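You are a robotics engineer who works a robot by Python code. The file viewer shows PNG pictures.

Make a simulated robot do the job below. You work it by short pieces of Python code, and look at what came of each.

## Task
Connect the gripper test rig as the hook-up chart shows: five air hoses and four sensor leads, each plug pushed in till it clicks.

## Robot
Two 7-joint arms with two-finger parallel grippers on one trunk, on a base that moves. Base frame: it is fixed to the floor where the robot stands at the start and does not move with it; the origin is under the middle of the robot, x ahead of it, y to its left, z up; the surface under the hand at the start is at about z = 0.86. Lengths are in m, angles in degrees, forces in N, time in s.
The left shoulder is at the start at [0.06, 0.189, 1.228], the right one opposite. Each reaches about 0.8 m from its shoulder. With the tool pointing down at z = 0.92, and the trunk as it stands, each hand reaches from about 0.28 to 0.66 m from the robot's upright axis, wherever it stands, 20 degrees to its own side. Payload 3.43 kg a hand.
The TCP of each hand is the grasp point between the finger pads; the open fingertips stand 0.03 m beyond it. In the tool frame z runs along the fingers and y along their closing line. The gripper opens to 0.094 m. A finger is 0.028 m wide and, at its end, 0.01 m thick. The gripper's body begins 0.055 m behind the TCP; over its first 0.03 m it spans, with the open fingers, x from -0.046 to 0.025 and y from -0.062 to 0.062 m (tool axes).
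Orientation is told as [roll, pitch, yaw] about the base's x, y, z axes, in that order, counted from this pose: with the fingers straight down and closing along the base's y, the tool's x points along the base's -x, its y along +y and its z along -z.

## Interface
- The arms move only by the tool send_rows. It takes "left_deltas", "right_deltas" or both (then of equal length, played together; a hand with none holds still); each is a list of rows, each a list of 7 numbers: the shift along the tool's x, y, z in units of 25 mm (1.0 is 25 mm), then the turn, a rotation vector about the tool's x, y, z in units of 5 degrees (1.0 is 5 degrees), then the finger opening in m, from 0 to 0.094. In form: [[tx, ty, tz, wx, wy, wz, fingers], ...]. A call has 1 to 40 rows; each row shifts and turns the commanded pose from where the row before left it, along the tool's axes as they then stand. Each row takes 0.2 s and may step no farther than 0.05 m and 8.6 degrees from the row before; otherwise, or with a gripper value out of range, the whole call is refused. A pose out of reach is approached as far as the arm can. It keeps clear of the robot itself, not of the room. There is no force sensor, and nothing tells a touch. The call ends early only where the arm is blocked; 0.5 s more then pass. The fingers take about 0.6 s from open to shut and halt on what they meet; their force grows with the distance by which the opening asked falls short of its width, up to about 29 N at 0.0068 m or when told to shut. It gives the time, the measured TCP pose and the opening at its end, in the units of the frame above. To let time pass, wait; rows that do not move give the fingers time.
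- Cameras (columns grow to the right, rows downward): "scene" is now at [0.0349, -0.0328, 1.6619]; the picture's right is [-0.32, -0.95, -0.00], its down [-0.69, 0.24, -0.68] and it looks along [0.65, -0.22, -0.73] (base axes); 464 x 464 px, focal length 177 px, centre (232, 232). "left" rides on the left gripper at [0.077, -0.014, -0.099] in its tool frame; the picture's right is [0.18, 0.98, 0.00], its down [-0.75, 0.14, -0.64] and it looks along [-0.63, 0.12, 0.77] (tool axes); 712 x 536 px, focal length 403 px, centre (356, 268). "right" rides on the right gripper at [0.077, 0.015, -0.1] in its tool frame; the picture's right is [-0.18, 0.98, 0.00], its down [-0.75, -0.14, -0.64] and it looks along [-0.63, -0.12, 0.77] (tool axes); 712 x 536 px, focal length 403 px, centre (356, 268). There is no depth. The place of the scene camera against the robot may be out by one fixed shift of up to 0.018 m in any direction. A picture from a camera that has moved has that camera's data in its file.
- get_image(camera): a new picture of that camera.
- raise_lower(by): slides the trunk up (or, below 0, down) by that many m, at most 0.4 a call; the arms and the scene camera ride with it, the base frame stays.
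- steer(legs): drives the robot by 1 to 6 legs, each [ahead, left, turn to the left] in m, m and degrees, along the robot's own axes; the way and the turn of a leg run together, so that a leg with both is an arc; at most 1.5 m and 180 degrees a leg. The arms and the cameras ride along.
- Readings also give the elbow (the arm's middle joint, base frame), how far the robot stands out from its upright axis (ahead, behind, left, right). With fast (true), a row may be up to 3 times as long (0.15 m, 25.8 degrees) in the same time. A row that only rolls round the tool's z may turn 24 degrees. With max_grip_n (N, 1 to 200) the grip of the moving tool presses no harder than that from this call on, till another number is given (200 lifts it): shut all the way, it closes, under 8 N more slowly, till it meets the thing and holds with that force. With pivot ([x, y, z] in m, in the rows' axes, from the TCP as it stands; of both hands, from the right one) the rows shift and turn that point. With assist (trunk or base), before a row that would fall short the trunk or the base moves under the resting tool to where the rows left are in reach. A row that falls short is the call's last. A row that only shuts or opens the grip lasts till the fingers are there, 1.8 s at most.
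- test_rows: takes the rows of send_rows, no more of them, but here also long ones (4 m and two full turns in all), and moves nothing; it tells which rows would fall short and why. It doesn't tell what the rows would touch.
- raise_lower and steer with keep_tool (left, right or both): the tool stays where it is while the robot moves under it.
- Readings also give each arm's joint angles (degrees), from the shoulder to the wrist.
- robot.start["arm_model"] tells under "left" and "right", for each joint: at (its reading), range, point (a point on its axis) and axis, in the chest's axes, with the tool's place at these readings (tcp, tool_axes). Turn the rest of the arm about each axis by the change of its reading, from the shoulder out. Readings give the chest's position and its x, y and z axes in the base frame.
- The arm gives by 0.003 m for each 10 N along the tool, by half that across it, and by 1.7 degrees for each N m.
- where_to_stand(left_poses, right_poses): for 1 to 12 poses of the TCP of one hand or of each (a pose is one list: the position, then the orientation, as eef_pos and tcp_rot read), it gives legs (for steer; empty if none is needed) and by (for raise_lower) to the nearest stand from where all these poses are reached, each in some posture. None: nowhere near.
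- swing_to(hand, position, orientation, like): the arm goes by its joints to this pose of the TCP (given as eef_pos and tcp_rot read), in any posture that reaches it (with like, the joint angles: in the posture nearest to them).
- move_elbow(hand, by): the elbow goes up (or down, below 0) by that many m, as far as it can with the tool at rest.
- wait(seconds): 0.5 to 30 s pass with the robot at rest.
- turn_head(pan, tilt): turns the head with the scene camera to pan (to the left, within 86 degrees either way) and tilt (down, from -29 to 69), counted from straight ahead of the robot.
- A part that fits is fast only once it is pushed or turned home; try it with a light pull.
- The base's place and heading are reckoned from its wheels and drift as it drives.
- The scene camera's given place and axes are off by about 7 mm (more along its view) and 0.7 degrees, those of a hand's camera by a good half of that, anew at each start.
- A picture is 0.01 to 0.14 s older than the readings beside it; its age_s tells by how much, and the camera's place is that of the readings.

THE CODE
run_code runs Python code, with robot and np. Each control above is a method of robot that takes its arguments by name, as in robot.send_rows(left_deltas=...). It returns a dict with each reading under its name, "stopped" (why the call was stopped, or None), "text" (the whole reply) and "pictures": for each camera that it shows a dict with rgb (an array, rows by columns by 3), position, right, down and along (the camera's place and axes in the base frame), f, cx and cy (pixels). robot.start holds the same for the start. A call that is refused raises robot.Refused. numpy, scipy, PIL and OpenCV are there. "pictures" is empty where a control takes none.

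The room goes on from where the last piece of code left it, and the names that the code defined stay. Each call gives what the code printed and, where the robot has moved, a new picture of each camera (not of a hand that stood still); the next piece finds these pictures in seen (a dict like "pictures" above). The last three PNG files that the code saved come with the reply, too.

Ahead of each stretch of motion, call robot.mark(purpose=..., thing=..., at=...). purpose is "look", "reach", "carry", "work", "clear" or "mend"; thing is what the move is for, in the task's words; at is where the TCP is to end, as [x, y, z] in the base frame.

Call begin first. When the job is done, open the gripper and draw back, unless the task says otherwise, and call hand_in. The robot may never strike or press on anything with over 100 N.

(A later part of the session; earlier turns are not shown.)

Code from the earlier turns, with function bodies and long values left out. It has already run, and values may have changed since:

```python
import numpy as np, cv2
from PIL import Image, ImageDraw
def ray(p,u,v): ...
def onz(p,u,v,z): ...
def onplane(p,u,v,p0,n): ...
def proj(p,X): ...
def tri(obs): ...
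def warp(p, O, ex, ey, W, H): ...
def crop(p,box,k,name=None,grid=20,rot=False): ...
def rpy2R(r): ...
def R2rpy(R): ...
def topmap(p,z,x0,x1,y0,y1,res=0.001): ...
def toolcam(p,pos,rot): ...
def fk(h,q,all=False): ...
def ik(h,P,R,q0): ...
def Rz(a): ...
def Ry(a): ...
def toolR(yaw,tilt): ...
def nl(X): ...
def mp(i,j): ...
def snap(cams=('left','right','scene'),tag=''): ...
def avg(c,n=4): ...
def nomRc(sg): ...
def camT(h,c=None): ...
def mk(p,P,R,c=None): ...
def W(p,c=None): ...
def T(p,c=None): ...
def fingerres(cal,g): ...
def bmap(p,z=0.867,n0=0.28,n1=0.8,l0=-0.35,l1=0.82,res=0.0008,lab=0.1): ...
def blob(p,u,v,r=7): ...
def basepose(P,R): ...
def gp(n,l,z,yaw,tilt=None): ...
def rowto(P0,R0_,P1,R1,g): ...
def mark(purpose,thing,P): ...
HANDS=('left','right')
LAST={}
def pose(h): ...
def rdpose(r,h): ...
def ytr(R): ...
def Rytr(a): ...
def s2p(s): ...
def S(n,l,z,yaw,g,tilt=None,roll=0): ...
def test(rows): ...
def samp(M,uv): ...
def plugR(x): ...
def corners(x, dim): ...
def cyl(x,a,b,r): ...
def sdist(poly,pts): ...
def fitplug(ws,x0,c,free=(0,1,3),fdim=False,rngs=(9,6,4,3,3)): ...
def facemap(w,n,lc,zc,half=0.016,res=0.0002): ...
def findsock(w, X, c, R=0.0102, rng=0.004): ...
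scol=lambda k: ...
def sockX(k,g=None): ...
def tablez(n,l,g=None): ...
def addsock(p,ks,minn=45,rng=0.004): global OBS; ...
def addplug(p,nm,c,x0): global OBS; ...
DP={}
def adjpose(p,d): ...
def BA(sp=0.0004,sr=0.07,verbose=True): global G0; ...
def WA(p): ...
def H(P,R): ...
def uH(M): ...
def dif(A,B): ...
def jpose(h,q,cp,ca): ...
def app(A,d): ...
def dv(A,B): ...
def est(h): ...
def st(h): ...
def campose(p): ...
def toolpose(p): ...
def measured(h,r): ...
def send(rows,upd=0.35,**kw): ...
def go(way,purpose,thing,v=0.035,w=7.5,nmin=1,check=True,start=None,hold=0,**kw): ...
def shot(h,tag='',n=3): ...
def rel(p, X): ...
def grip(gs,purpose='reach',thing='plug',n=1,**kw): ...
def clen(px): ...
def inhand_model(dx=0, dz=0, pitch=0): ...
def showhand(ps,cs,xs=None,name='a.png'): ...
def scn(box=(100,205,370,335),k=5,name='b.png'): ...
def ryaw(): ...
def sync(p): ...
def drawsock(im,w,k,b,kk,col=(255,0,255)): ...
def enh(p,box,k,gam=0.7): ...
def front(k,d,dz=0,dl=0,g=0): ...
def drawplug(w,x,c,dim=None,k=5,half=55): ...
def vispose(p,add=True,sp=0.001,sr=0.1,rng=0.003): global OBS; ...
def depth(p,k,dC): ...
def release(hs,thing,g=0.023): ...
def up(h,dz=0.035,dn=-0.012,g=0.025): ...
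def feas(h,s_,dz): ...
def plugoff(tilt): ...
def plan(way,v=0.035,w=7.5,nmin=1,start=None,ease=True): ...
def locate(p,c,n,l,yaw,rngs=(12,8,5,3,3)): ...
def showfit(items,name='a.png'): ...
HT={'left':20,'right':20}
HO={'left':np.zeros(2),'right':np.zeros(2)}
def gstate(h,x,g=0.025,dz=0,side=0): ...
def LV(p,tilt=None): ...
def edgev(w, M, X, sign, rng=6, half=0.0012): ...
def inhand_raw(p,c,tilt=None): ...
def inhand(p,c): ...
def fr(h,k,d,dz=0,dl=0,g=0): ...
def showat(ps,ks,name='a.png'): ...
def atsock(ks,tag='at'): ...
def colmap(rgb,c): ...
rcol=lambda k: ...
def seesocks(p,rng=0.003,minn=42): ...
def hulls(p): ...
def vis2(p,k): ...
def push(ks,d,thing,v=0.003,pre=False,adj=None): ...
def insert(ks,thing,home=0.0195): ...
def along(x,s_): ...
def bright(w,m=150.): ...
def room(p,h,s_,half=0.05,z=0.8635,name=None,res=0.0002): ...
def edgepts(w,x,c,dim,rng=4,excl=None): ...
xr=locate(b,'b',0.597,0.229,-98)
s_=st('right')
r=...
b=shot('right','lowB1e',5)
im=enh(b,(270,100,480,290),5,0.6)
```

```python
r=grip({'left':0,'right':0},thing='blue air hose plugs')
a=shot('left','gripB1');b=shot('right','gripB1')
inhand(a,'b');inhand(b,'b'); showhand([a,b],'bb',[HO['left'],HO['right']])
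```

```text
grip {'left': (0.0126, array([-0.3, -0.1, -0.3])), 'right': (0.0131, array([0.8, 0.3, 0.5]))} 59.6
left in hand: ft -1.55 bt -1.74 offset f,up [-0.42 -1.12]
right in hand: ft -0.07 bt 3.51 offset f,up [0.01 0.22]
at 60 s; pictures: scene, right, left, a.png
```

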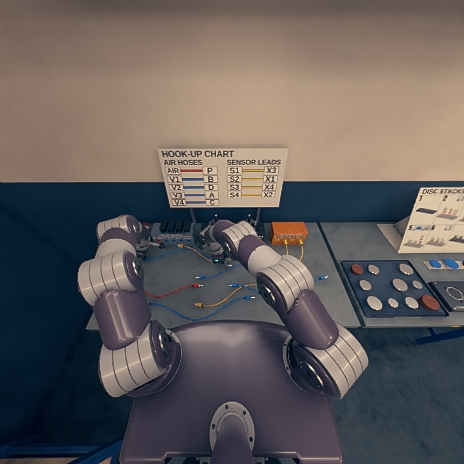

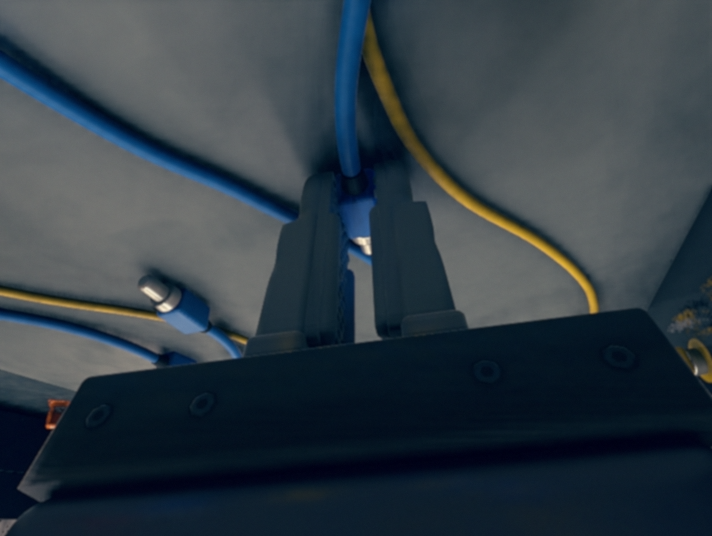

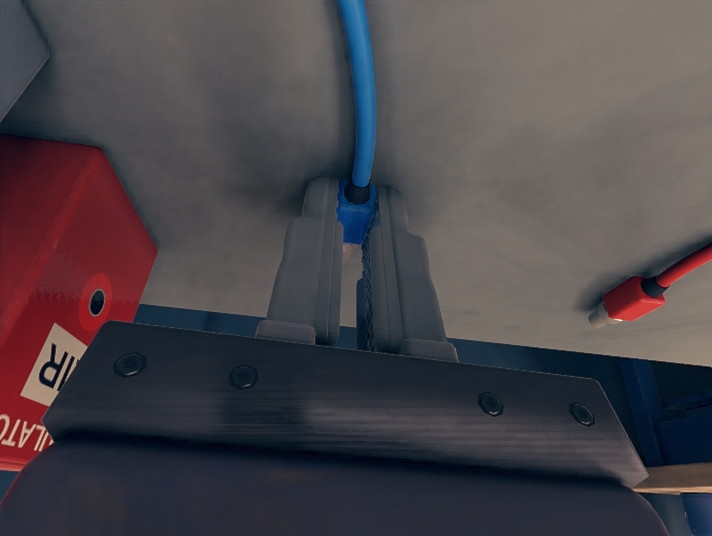

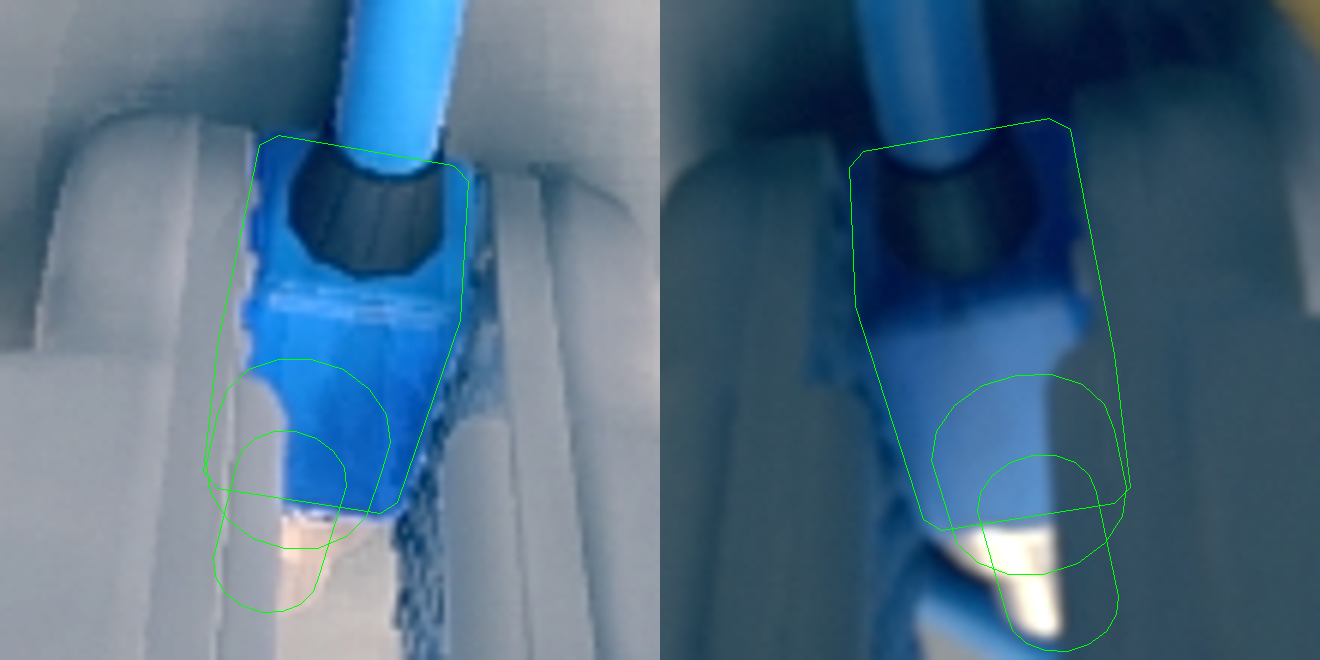

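```python
way={'left':[S(0.62,0.668,0.885,88,0),S(0.535,0.655,0.90,85,0)],'right':[S(0.588,0.226,0.885,-96,0,17),S(0.535,0.205,0.90,-88,0,17)]}
r=go(way,'carry','blue air hose',v=[0.012,0.02])
sc=scn(); bmap(W(sc),0.867,0.35,0.8,-0.1,0.8,0.0007).save('a.png')
```

```text
left 8 rows t=61.7 at [0.5352 0.6547 0.8993] [85.  20.  -0.1] dev [ 0.4 -0.8 -1.8] [-0.1 -0.3 -0.2] open 0.0126
right 8 rows t=61.7 at [0.5353 0.2052 0.8991] [-88.   17.   -0.1] dev [ 0.9  0.5 -2.6] [-0.   0.2  0. ] open 0.0131
at 62 s; pictures: scene, right, left, b.png, a.png
```

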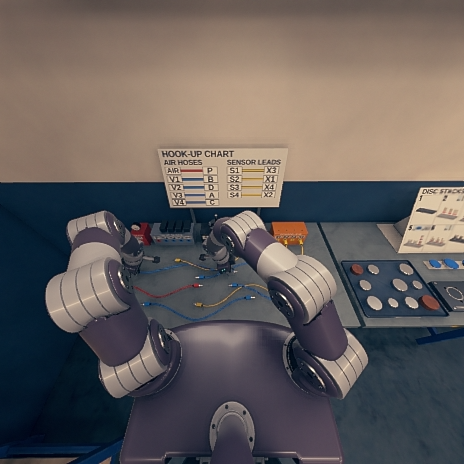

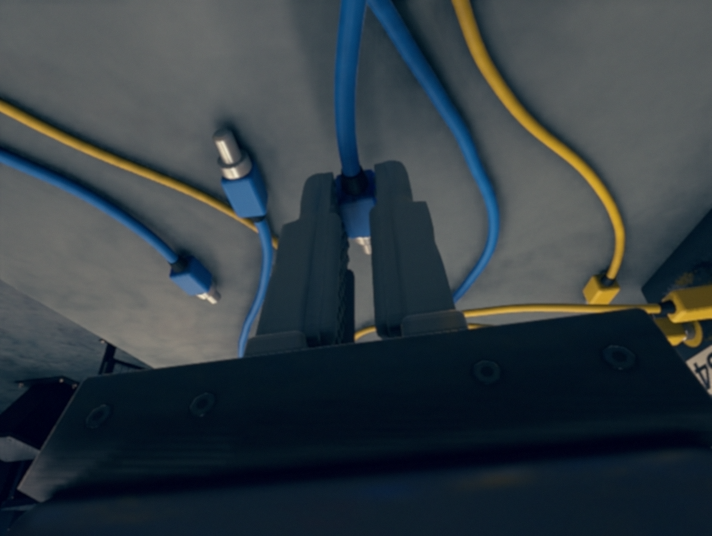

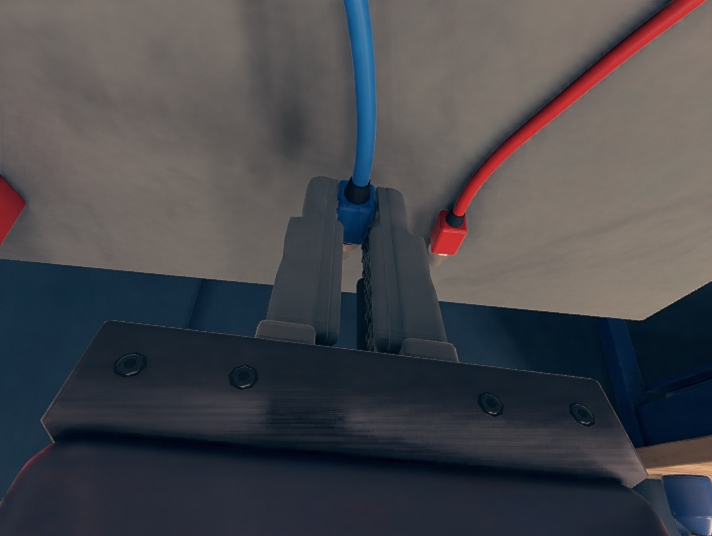

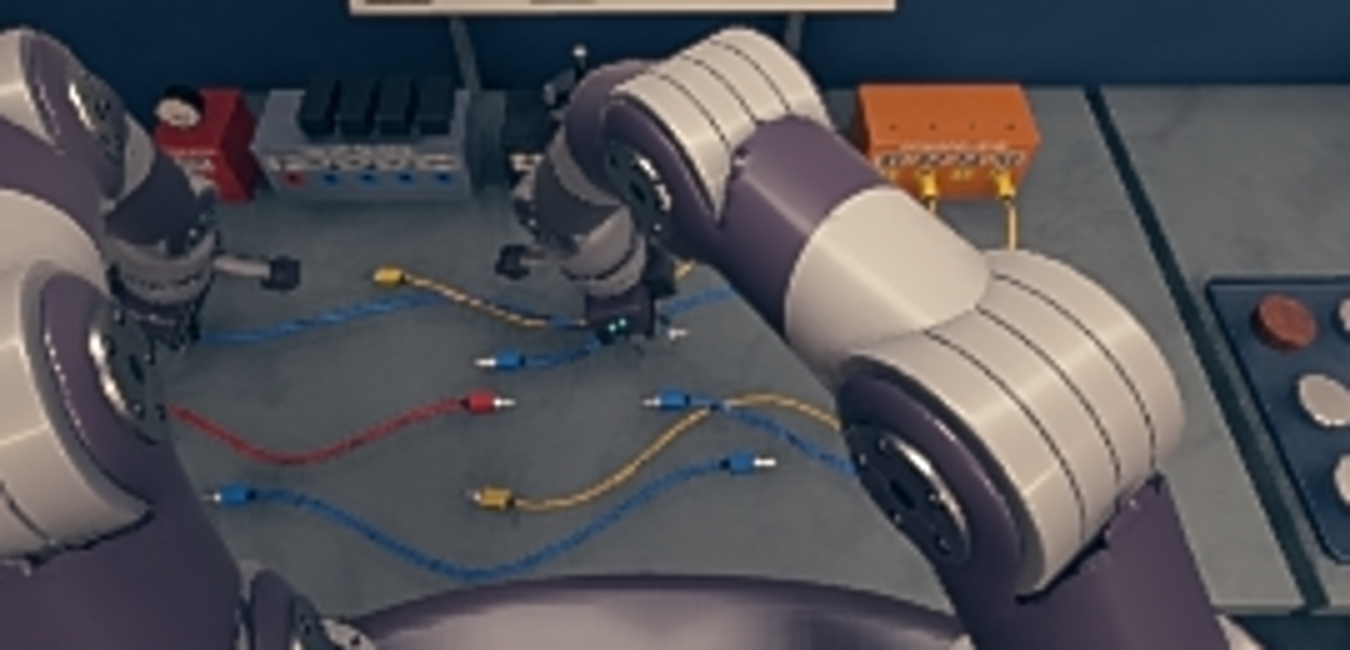

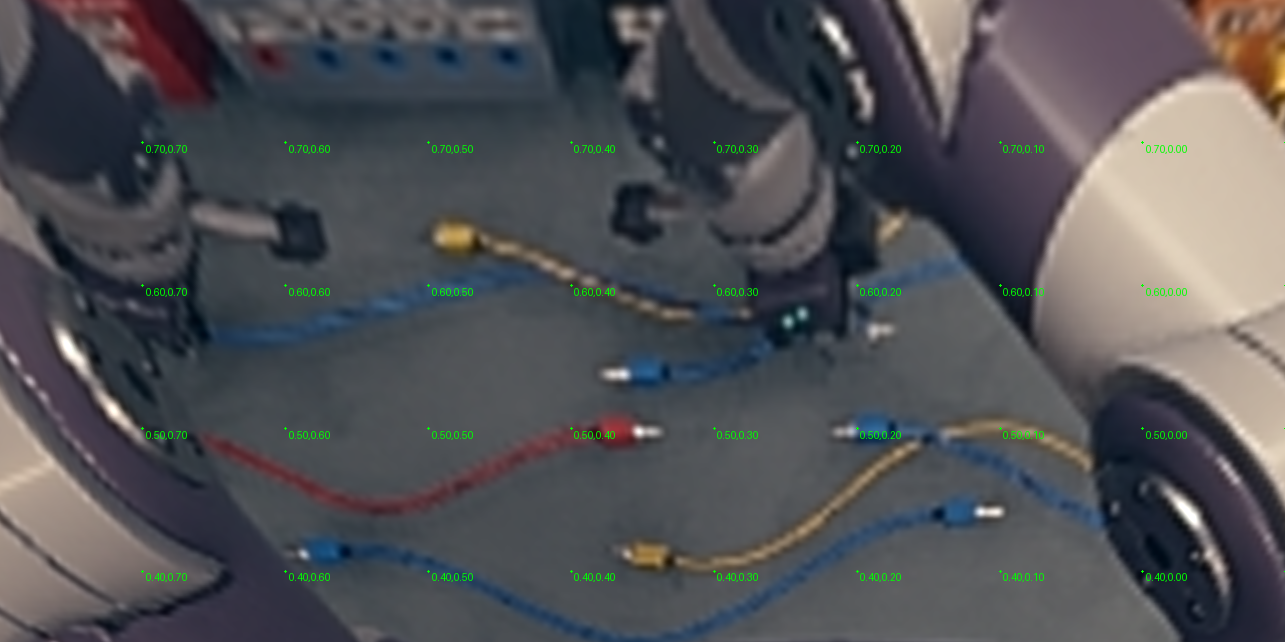

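```python
way={'left':[S(0.55,0.662,0.94,80,0),S(0.585,0.66,0.985,75,0)],'right':[S(0.545,0.2,0.935,-80,0,17),S(0.575,0.2,0.975,-72,0,17)]}
r=go(way,'carry','blue air hose',v=[0.015,0.018])
sc=scn(); bmap(W(sc),0.867,0.35,0.8,-0.1,0.8,0.0007).save('a.png')
```

```text
left 8 rows t=63.7 at [0.5856 0.6598 0.9854] [74.9 20.   0.1] dev [ 1.7 -0.7  1. ] [-0.1  0.2 -0.1] open 0.0126
right 8 rows t=63.7 at [0.5748 0.1998 0.975 ] [-71.9  17.   -0. ] dev [-0.6 -0.7 -0. ] [-0.   0.   0.2] open 0.0131
at 65 s; pictures: scene, right, left, b.png, a.png
```

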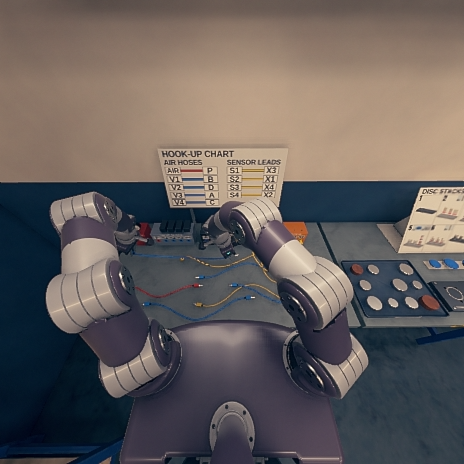

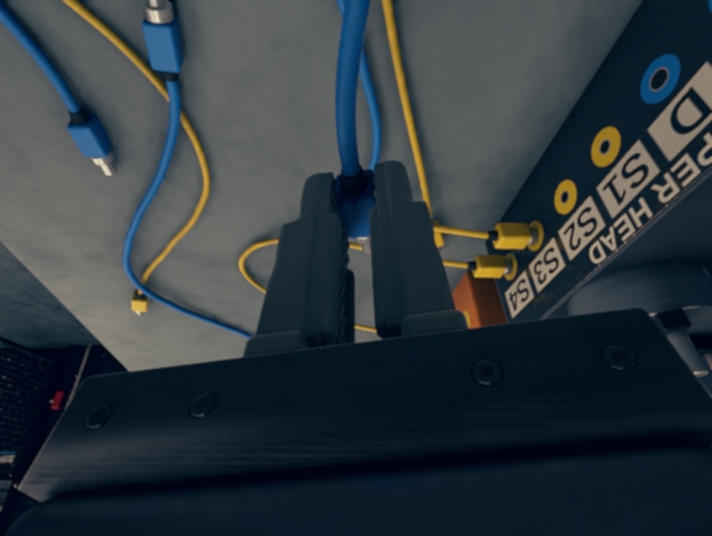

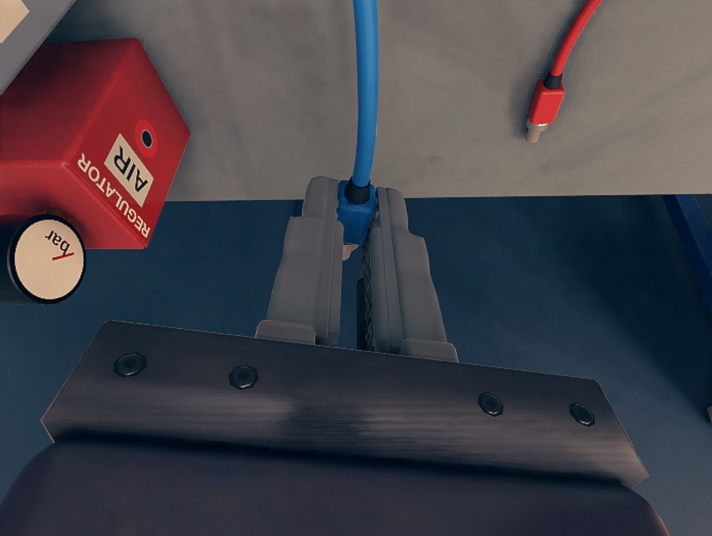

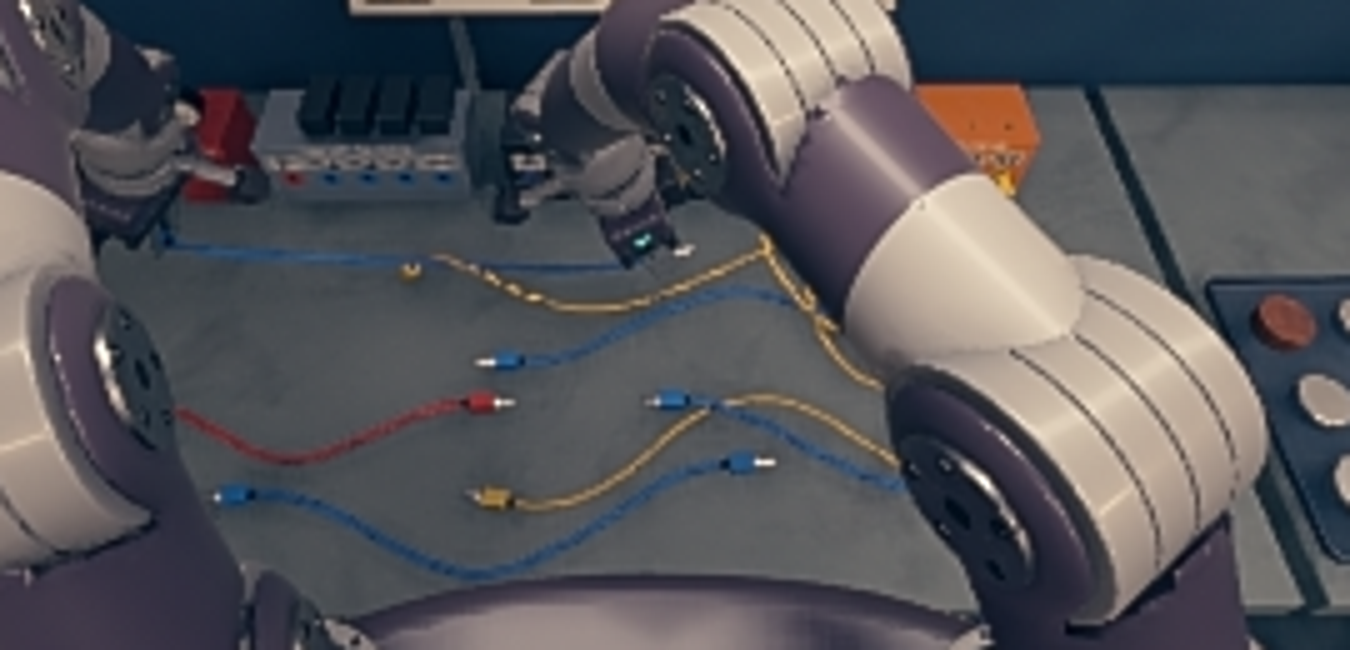

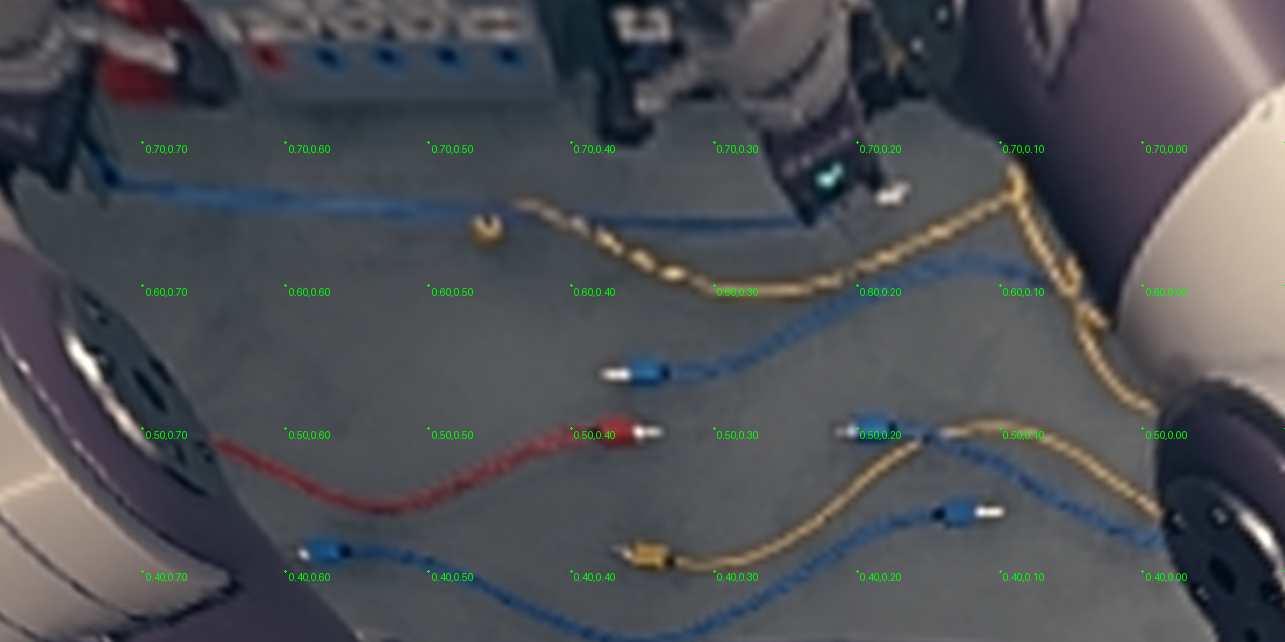

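```python
KS={'left':'V1','right':'B'}
way={'left':[S(0.64,0.60,0.97,30,0),fr('left','V1',0.022,0.022),fr('left','V1',0.007)],'right':[S(0.635,0.26,0.965,-30,0,17),fr('right','B',0.022,0.022),fr('right','B',0.007)]}
r=go(way,'carry','blue air hose to V1 and B',v=[0.025,0.02,0.012])
ps=atsock(KS); sc=scn()
```

```text
left 16 rows t=68.3 at [0.6806 0.5542 0.9049] [ 0.4 20.   0.1] dev [0.4 0.4 0. ] [ 0.2  0.  -0.1] open 0.0126
right 16 rows t=68.3 at [0.6821 0.2986 0.9041] [ 0.4 17.   0.1] dev [-0.9 -0.1  1.2] [ 0.4  0.  -0.1] open 0.0131
left in hand: ft -1.64 bt -2.01 offset f,up [-0.42 -1.13]
left vis ['AIR', 'V2', 'V3', 'V4'] dC mm [-4.46  1.44  1.85] drot [ 0.65 -0.    0.8 ] res 2.06
right in hand: ft 0.08 bt 1.03 offset f,up [-0.13 -0.05]
right vis ['A', 'D', 'S1', 'S2'] dC mm [-0.2  -0.57 -0.24] drot [ 0.15  0.   -0.17] res 0.39
at 68 s; pictures: scene, right, left, a.png, b.png
```

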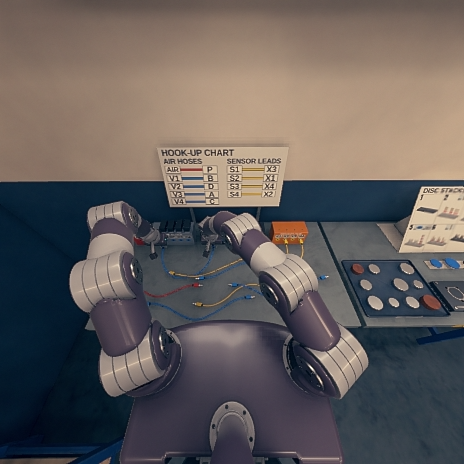

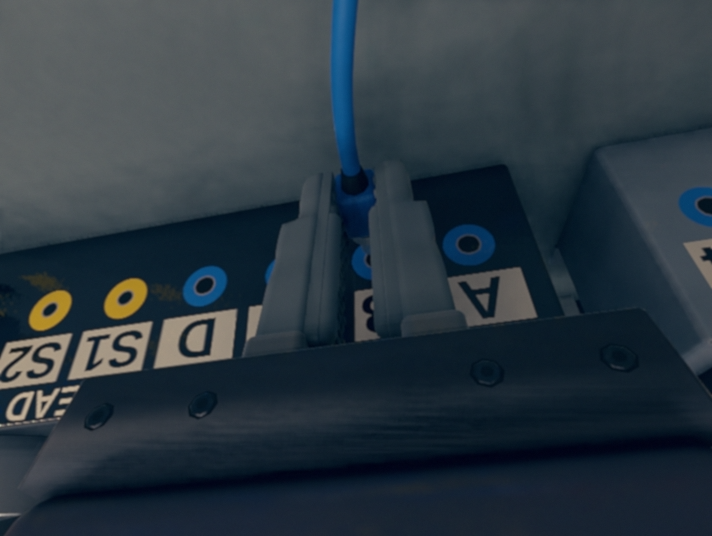

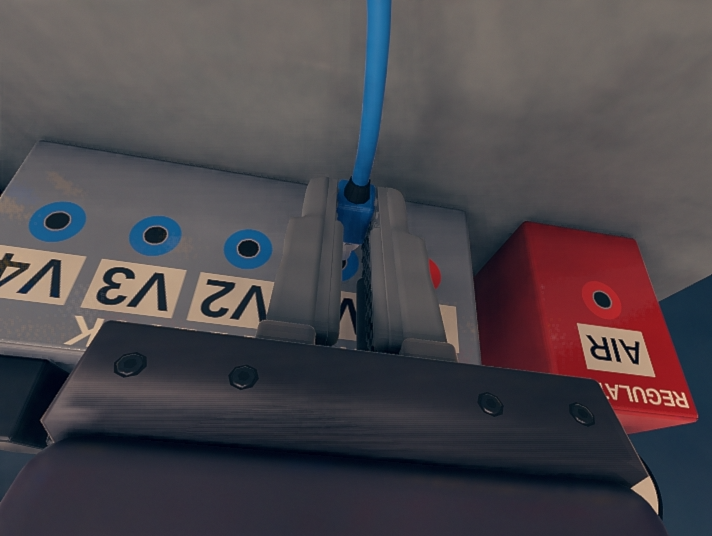

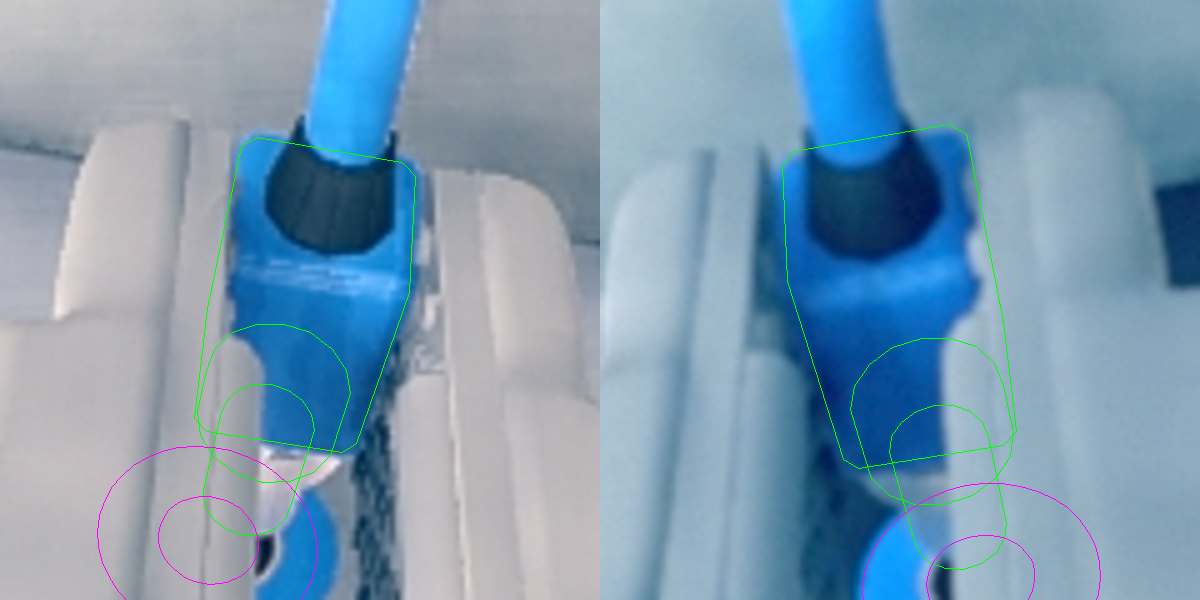

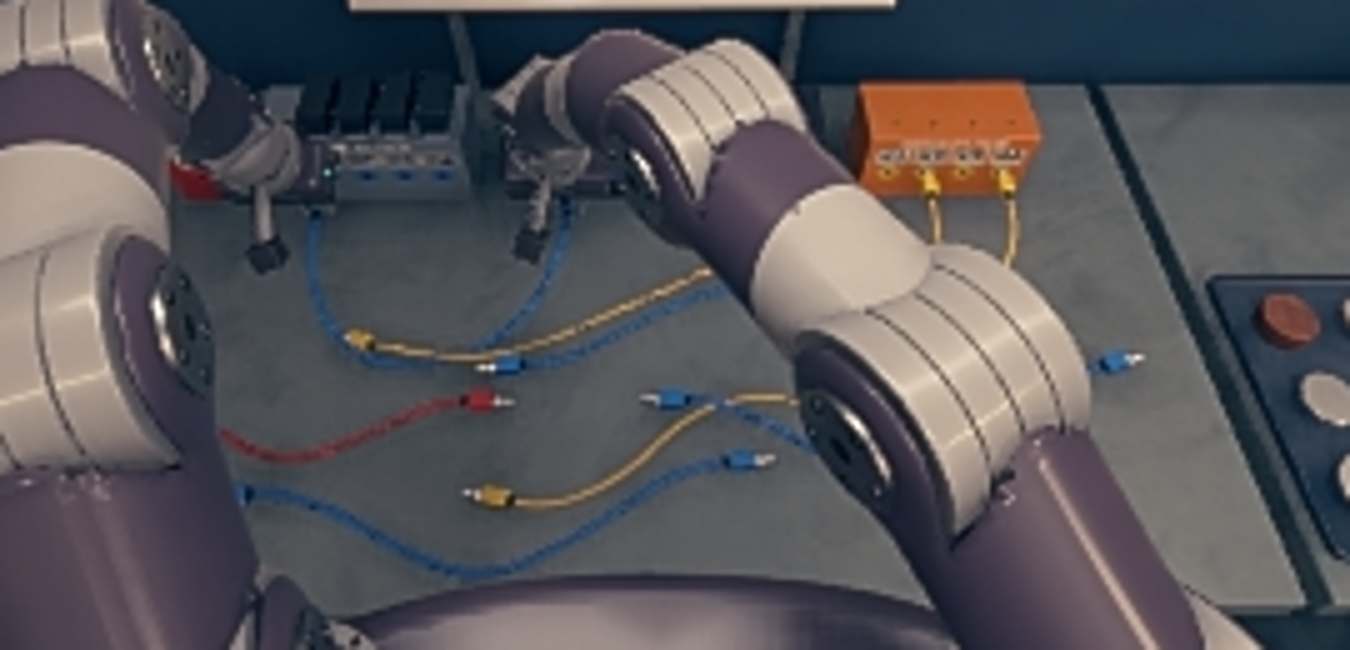

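```python
DP[ps[0]['id']]=np.zeros(6)
r=BA()
for p in ps: vispose(p); sync(p)
showat(ps,['V1','B'])
print(st('left'),fr('left','V1',0.007))
```

```text
rms obs 0.44 max 1.5 cost 94.7 dof 137
calL [ 6.0524  0.2092 -4.4058 -0.589   2.9136 -4.8232] [0.3103 0.1866 0.619  0.8386 1.5102 0.9251]
calR [-1.6615 -2.4219  0.7356 -4.063  -1.1813  2.5157] [0.3128 0.1771 0.6201 0.8753 1.6563 1.1465]
{'phi': (-0.0081, 0.0009), 'n0': (0.719, 0.0003), 'zt': (0.86, 0.0007), 'zs': (0.904, 0.0006), 'AIR': (0.6906, 0.0008), 'V': (0.5946, 0.0003), 'F': (0.339, 0.0002), 'X': (-0.041, 0.0002), 'dAIR': (0.0001, 0.0004), 'dV': (0.0, 0.0003), 'dF': (-0.0001, 0.0003), 'dX': (-0.0, 0.0004), 'sl': (-0.0009, 0.0006), 'sn': (0.0004, 0.001)}
 pic 12 left [ 0.08 -0.03  0.34] [-0.05 -0.    0.03]
 pic 13 right [ 0.02 -0.12  0.2 ] [ 0.01 -0.    0.  ]
 pic 30 left [-0.45 -0.5   0.04] [ 0.17  0.   -0.14]
 pic 31 right [-0.3  -0.21 -0.54] [-0.01  0.01  0.  ]
 pic 49 left [-0.26  1.06 -0.43] [0.09 0.01 0.01]
 pic 50 right [-0.08 -0.54 -0.19] [ 0.12  0.   -0.15]
left vis ['AIR', 'V2', 'V3', 'V4'] dC mm [-0.27  1.11 -0.44] drot [0.11 0.01 0.02] res 0.24
right vis ['A', 'D', 'S1', 'S2'] dC mm [-0.06 -0.52 -0.21] drot [ 0.12  0.   -0.15] res 0.38
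[ 0.6804  0.5553  0.9045  0.3987 19.9901  0.1859  0.    ] [ 0.6809  0.5543  0.9048  0.4669 20.      0.      0.    ]
at 68 s; pictures: a.png
```

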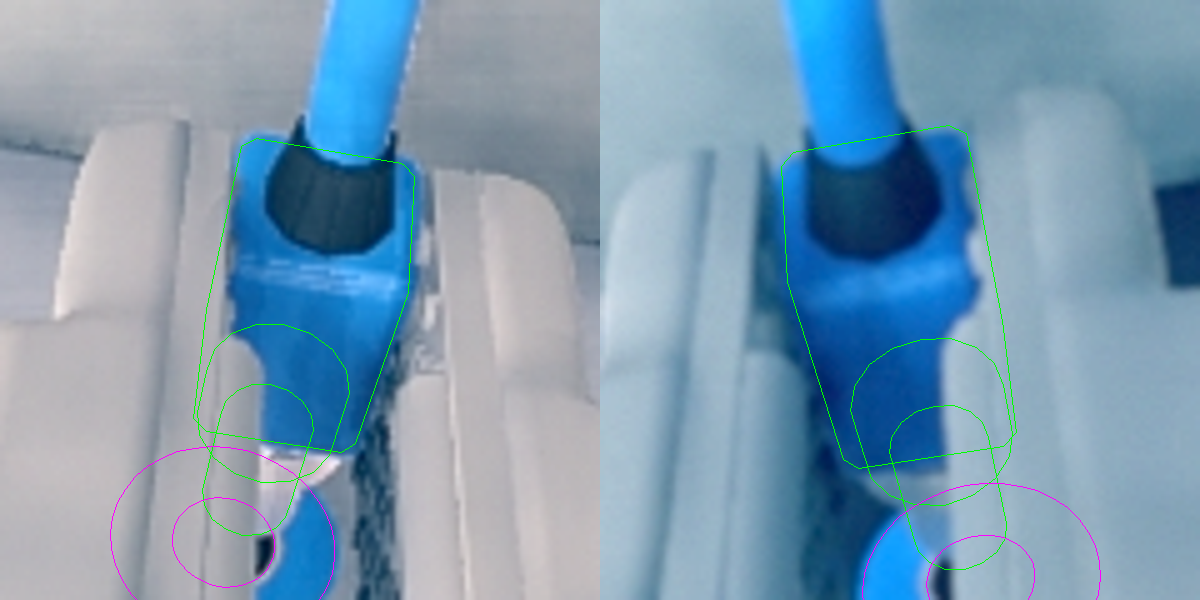

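```python
ok=insert(KS,'blue air hose plugs into V1 and B'); sc=scn()
```

```text
left 6 rows t=70.0 at [0.6949 0.5544 0.9048] [ 0.5 20.   0. ] dev [-2.2 -1.1 -0.5] [ 0.   0.5 -0.2] open 0.0126
right 6 rows t=70.0 at [0.6966 0.2988 0.904 ] [ 0.5 17.  -0. ] dev [-1.7 -0.1  1.4] [-0.4  0.2  0.4] open 0.0131
left vis ['AIR', 'V2', 'V3', 'V4'] dC mm [-0.69  1.24 -0.27] drot [0.01 0.01 0.11] res 0.16
   V1 depth 3.9 off l,z [-0.1 -0.8] lag [-3.1  0.1 -0.8] ft,bt -1.63 -2.07
right vis ['A', 'D', 'S1', 'S2'] dC mm [ 0.15  0.19 -0.99] drot [ 0.01  0.01 -0.04] res 0.27
   B depth 5.4 off l,z [-0.2  0.4] lag [-1.6 -0.   0.4] ft,bt 0.12 1.10
left 6 rows t=71.5 at [0.7074 0.5546 0.9044] [ 0.5 20.   0. ] dev [-6.9 -0.4  0.4] [-0.1  0.5  0.1] open 0.0126
right 6 rows t=71.5 at [0.7091 0.2989 0.9042] [ 0.5 17.   0. ] dev [-7.8  0.9  0.6] [-0.6  0.7  0.2] open 0.0131
left vis ['AIR', 'P', 'V2', 'V3', 'V4'] dC mm [ 0.45  0.29 -0.72] drot [0.02 0.   0.09] res 0.43
   V1 depth 12.8 off l,z [-0.2 -0.9] lag [-6.7 -0.1 -0.4] ft,bt -1.60 -2.07
right vis ['A', 'C', 'D', 'S1', 'S2'] dC mm [ 0.8  -0.65 -0.51] drot [-0.01 -0.    0.  ] res 0.26
   B depth 12.2 off l,z [-0.1  0.2] lag [-7.3 -0.  -0. ] ft,bt -0.07 1.01
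left 4 rows t=72.6 at [0.6969 0.5545 0.9044] [ 0.5 20.   0. ] dev [ 3.  -0.6 -0.3] [ 0.1 -0.4 -0. ] open 0.0126
right 4 rows t=72.6 at [0.6986 0.2988 0.9042] [ 0.5 17.   0. ] dev [2.6 0.7 0.7] [-0.3 -0.3  0.2] open 0.0131
left vis ['AIR', 'P', 'V2', 'V3', 'V4'] dC mm [ 0.62  0.55 -0.53] drot [ 0.02 -0.    0.06] res 0.43
   V1 depth 12.8 off l,z [-0.1 -1.3] lag [ 3.8  0.  -0.8] ft,bt -1.60 -2.05
right vis ['A', 'C', 'D', 'S1', 'S2'] dC mm [ 0.54 -0.49 -1.1 ] drot [ 0.03  0.   -0.02] res 0.19
   B depth 12.2 off l,z [-0.1 -0.1] lag [ 3.2  0.1 -0.3] ft,bt -0.06 1.01
HOLDS
at 73 s; pictures: scene, right, left, a.png, b.png
```

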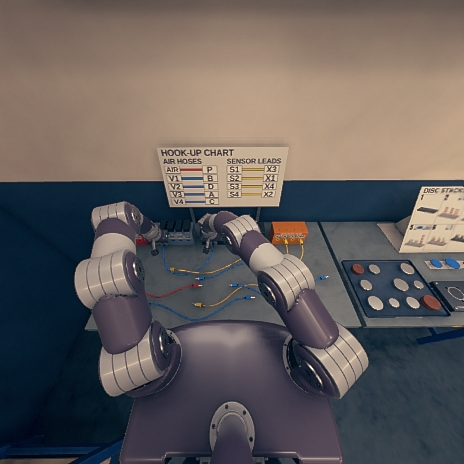

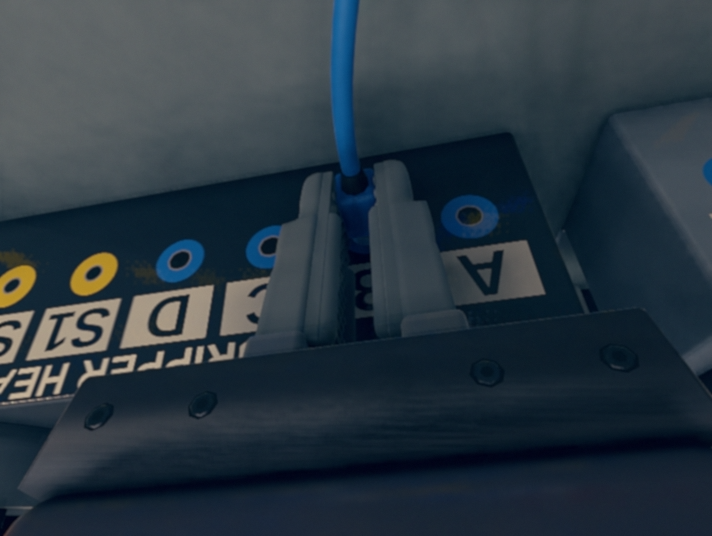

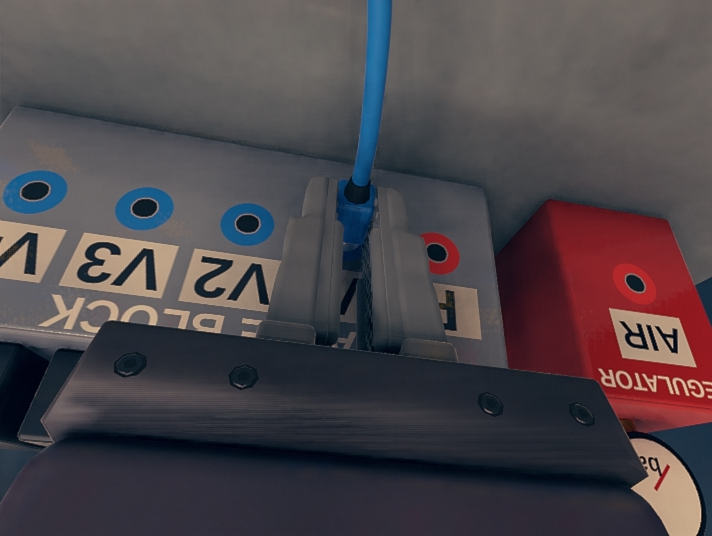

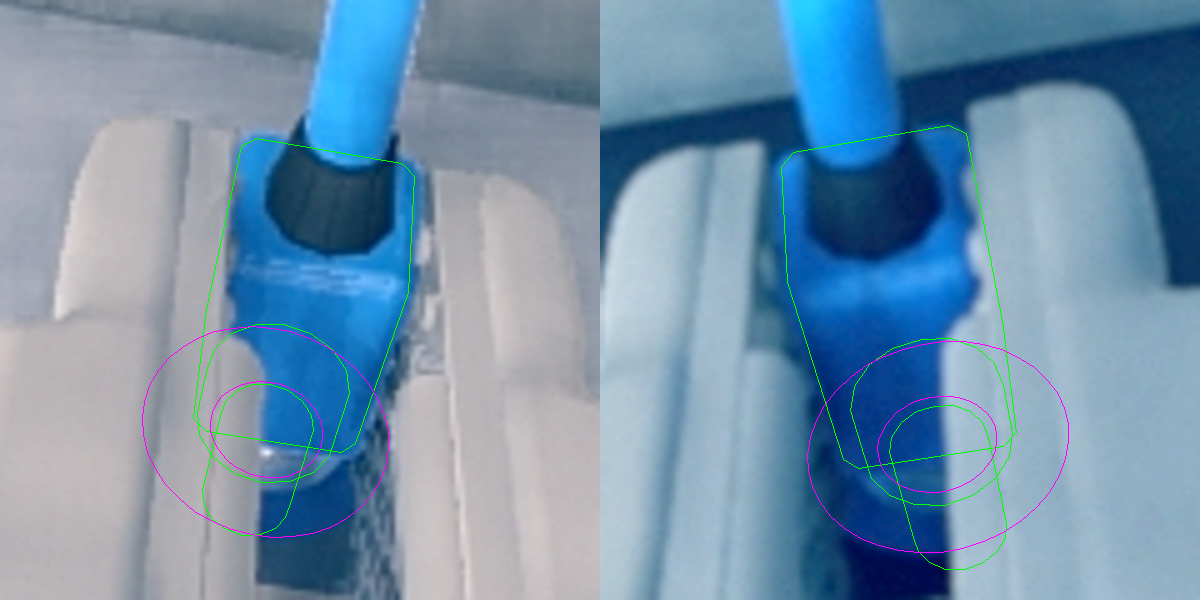

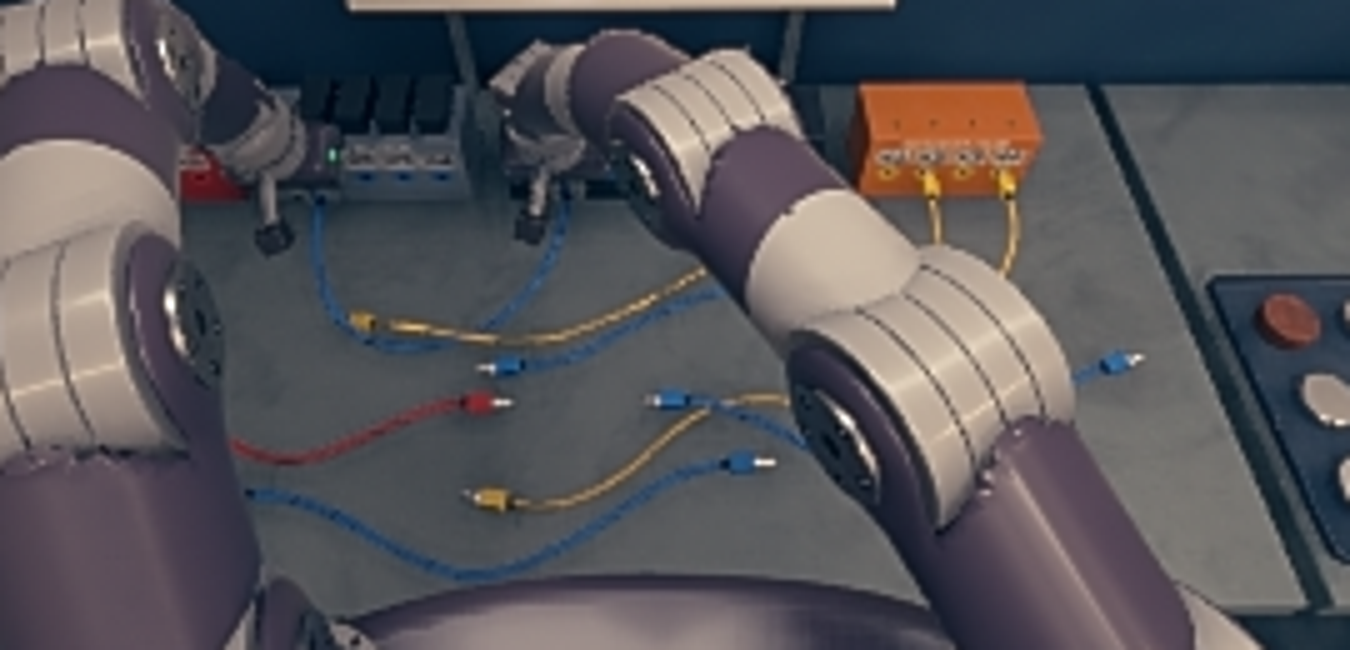

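```python
SOFF=np.array([0.015,0.002])
def scenept(p,u,v,z=0.867): return onz(W(p),u,v,z)[:2]-SOFF
print(scenept(sc,100+364/5,205+320/5),scenept(sc,100+430/5,205+330/5),'check B4l',scenept(sc,100+671/5,205+400/5),'Rr',scenept(sc,100+479/5,205+403/5))
release(HANDS,'blue air hose plugs')
HT.update(left=20,right=17)
way={'left':[up('left'),S(0.60,0.51,0.945,45,0.027),S(0.558,0.478,0.905,78,0.027)],
     'right':[up('right'),S(0.64,0.22,0.955,-35,0.027,17),S(0.62,0.17,0.945,-70,0.027,17)]}
r=go(way,'reach','sensor lead plug',v=[0.02,0.035,0.025])
a=shot('left','hovY2');b=shot('right','hovY2'); sc=scn()
bmap(bright(WA(a),170),0.866,0.48,0.64,0.40,0.60,0.0002,0.02).save('a.png')
```

```text
[0.568  0.4916] [0.557  0.4246] check B4l [0.485  0.1888] Rr [0.4825 0.367 ]
open [0.0228, 0.0228]
left 16 rows t=77.3 at [0.5577 0.4778 0.9054] [78. 20.  0.] dev [-0.7 -0.5  1.3] [-0.1  0.1  0.1] open 0.0266
right 16 rows t=77.3 at [0.6202 0.1698 0.9451] [-69.9  17.   -0. ] dev [ 0.5 -0.7  0.3] [-0.1 -0.   0.3] open 0.0269
at 77 s; pictures: scene, right, left, b.png, a.png
```

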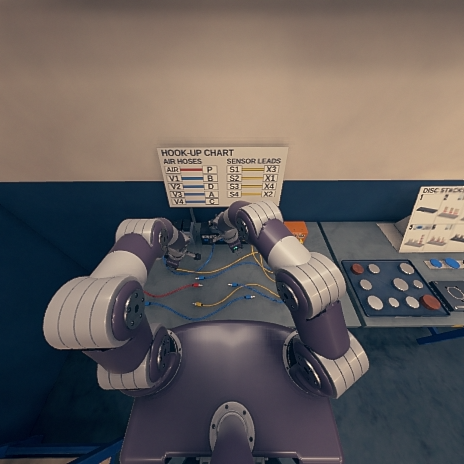

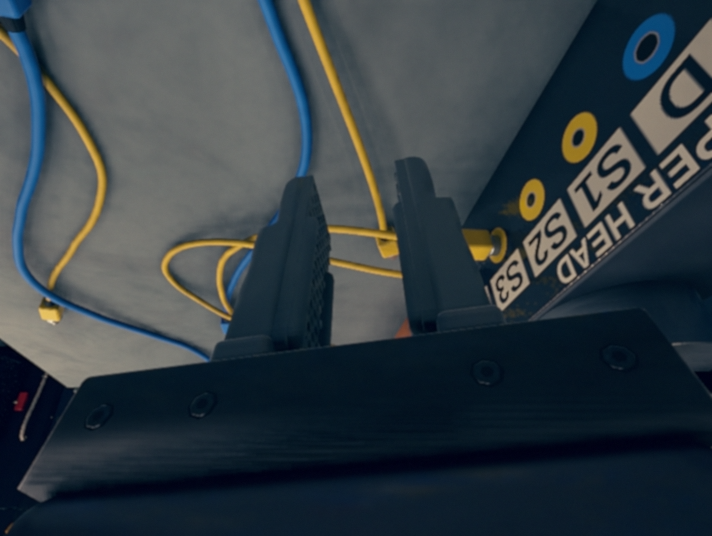

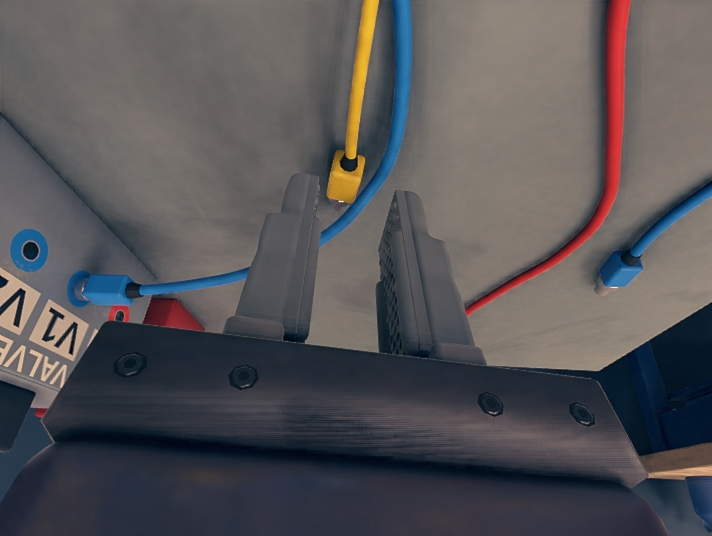

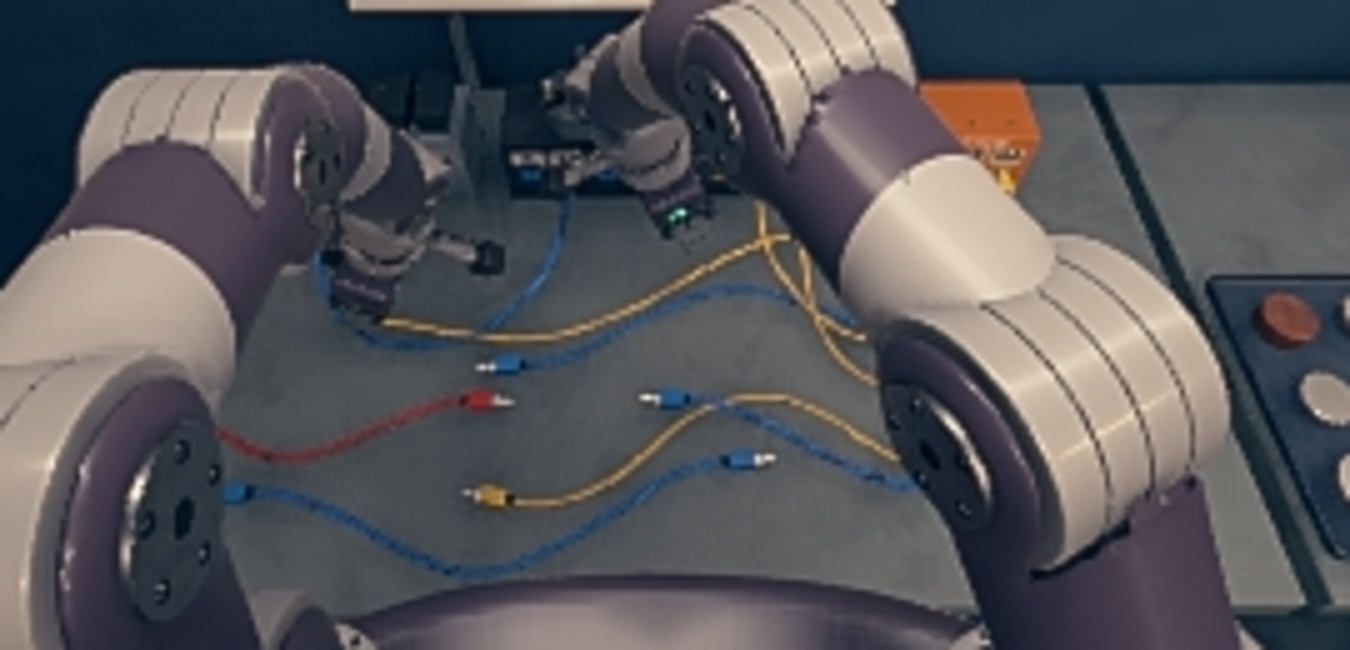

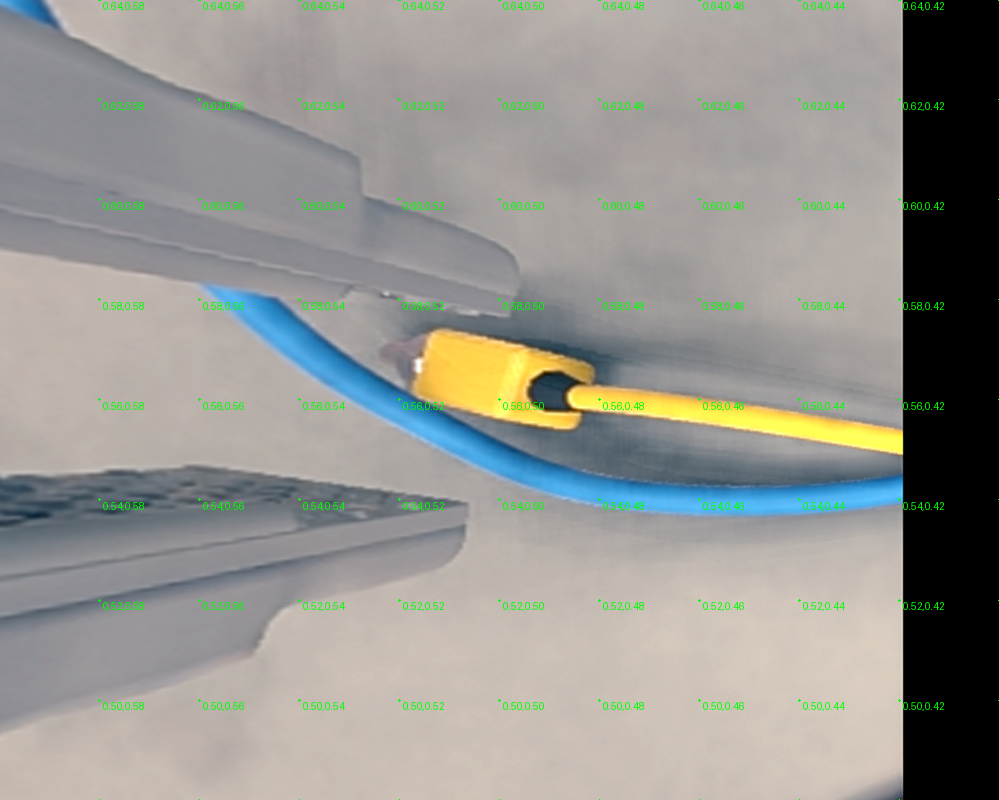

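```python
vispose(a,add=False,sp=0.0005,sr=0.08); w=WA(a)
res=[]
for pit in (0,-5,-10,-15,-20,-25):
    t=np.radians(-pit); zc=0.86+max(0.0068*np.cos(t)+0.011*np.sin(t),0.003*np.cos(t)+0.029*np.sin(t),0.0062*np.cos(t)+0.017*np.sin(t))
    X=onz(w,346,177,zc); x,_,e,ne=fitplug([w],[X[0],X[1],zc,78,pit,0],'y',free=(0,1,3,5)); print(pit,x,e,ne); res.append(x)
Image.fromarray(np.hstack([drawplug(w,x,'y',k=5,half=40) for x in res[1:5]])).save('a.png')
enh(a,(290,100,420,260),7).save('b.png')
# hose width along its length gives its distance
M=colmap(a['rgb'],'b')
for v in (5,40,80,120,150,180,210):
    row=M[v]; us=np.arange(330,430); on=np.clip((row[us]-0)/(row[us].max()*0.6),0,1); on[row[us]<5]=0; uc=(on@(us+.5))/on.sum(); print(v,round(uc,1),round(on.sum(),1),[np.round(onz(w,uc,v,z)[:2],3).tolist() for z in(0.8635,0.875)])
```

```text
left vis ['V2'] dC mm [-0.07 -0.09 -0.27] drot [-0.01  0.02 -0.01] res 0.12
0 [ 0.5637  0.4964  0.8668 74.7796  0.     -1.3694] 0.27485455396220004 [115]
-5 [ 0.5636  0.4958  0.8677 75.1348 -5.     -0.6252] 0.2998175920657786 [114]
-10 [  0.5636   0.4948   0.8691  75.5141 -10.       0.09  ] 0.2786632535998308 [110]
-15 [  0.5635   0.4938   0.8704  76.145  -15.       1.0103] 0.33581610312745624 [107]
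-20 [  0.5632   0.4921   0.8727  76.6286 -20.       0.7942] 0.33883305661740337 [104]
-25 [  0.5631   0.4905   0.875   77.4648 -25.       1.3516] 0.30295754424639654 [97]
5 400.3 21.5 [[0.542, 0.422], [0.543, 0.416]]
40 401.8 20.7 [[0.541, 0.433], [0.542, 0.427]]
80 400.8 19.8 [[0.541, 0.448], [0.541, 0.44]]
120 393.8 20.6 [[0.542, 0.466], [0.543, 0.457]]
150 382.6 22.5 [[0.546, 0.483], [0.546, 0.472]]
180 377.2 16.6 [[0.549, 0.502], [0.548, 0.49]]
210 357.9 17.4 [[0.559, 0.526], [0.558, 0.511]]
at 77 s; pictures: a.png, b.png
```

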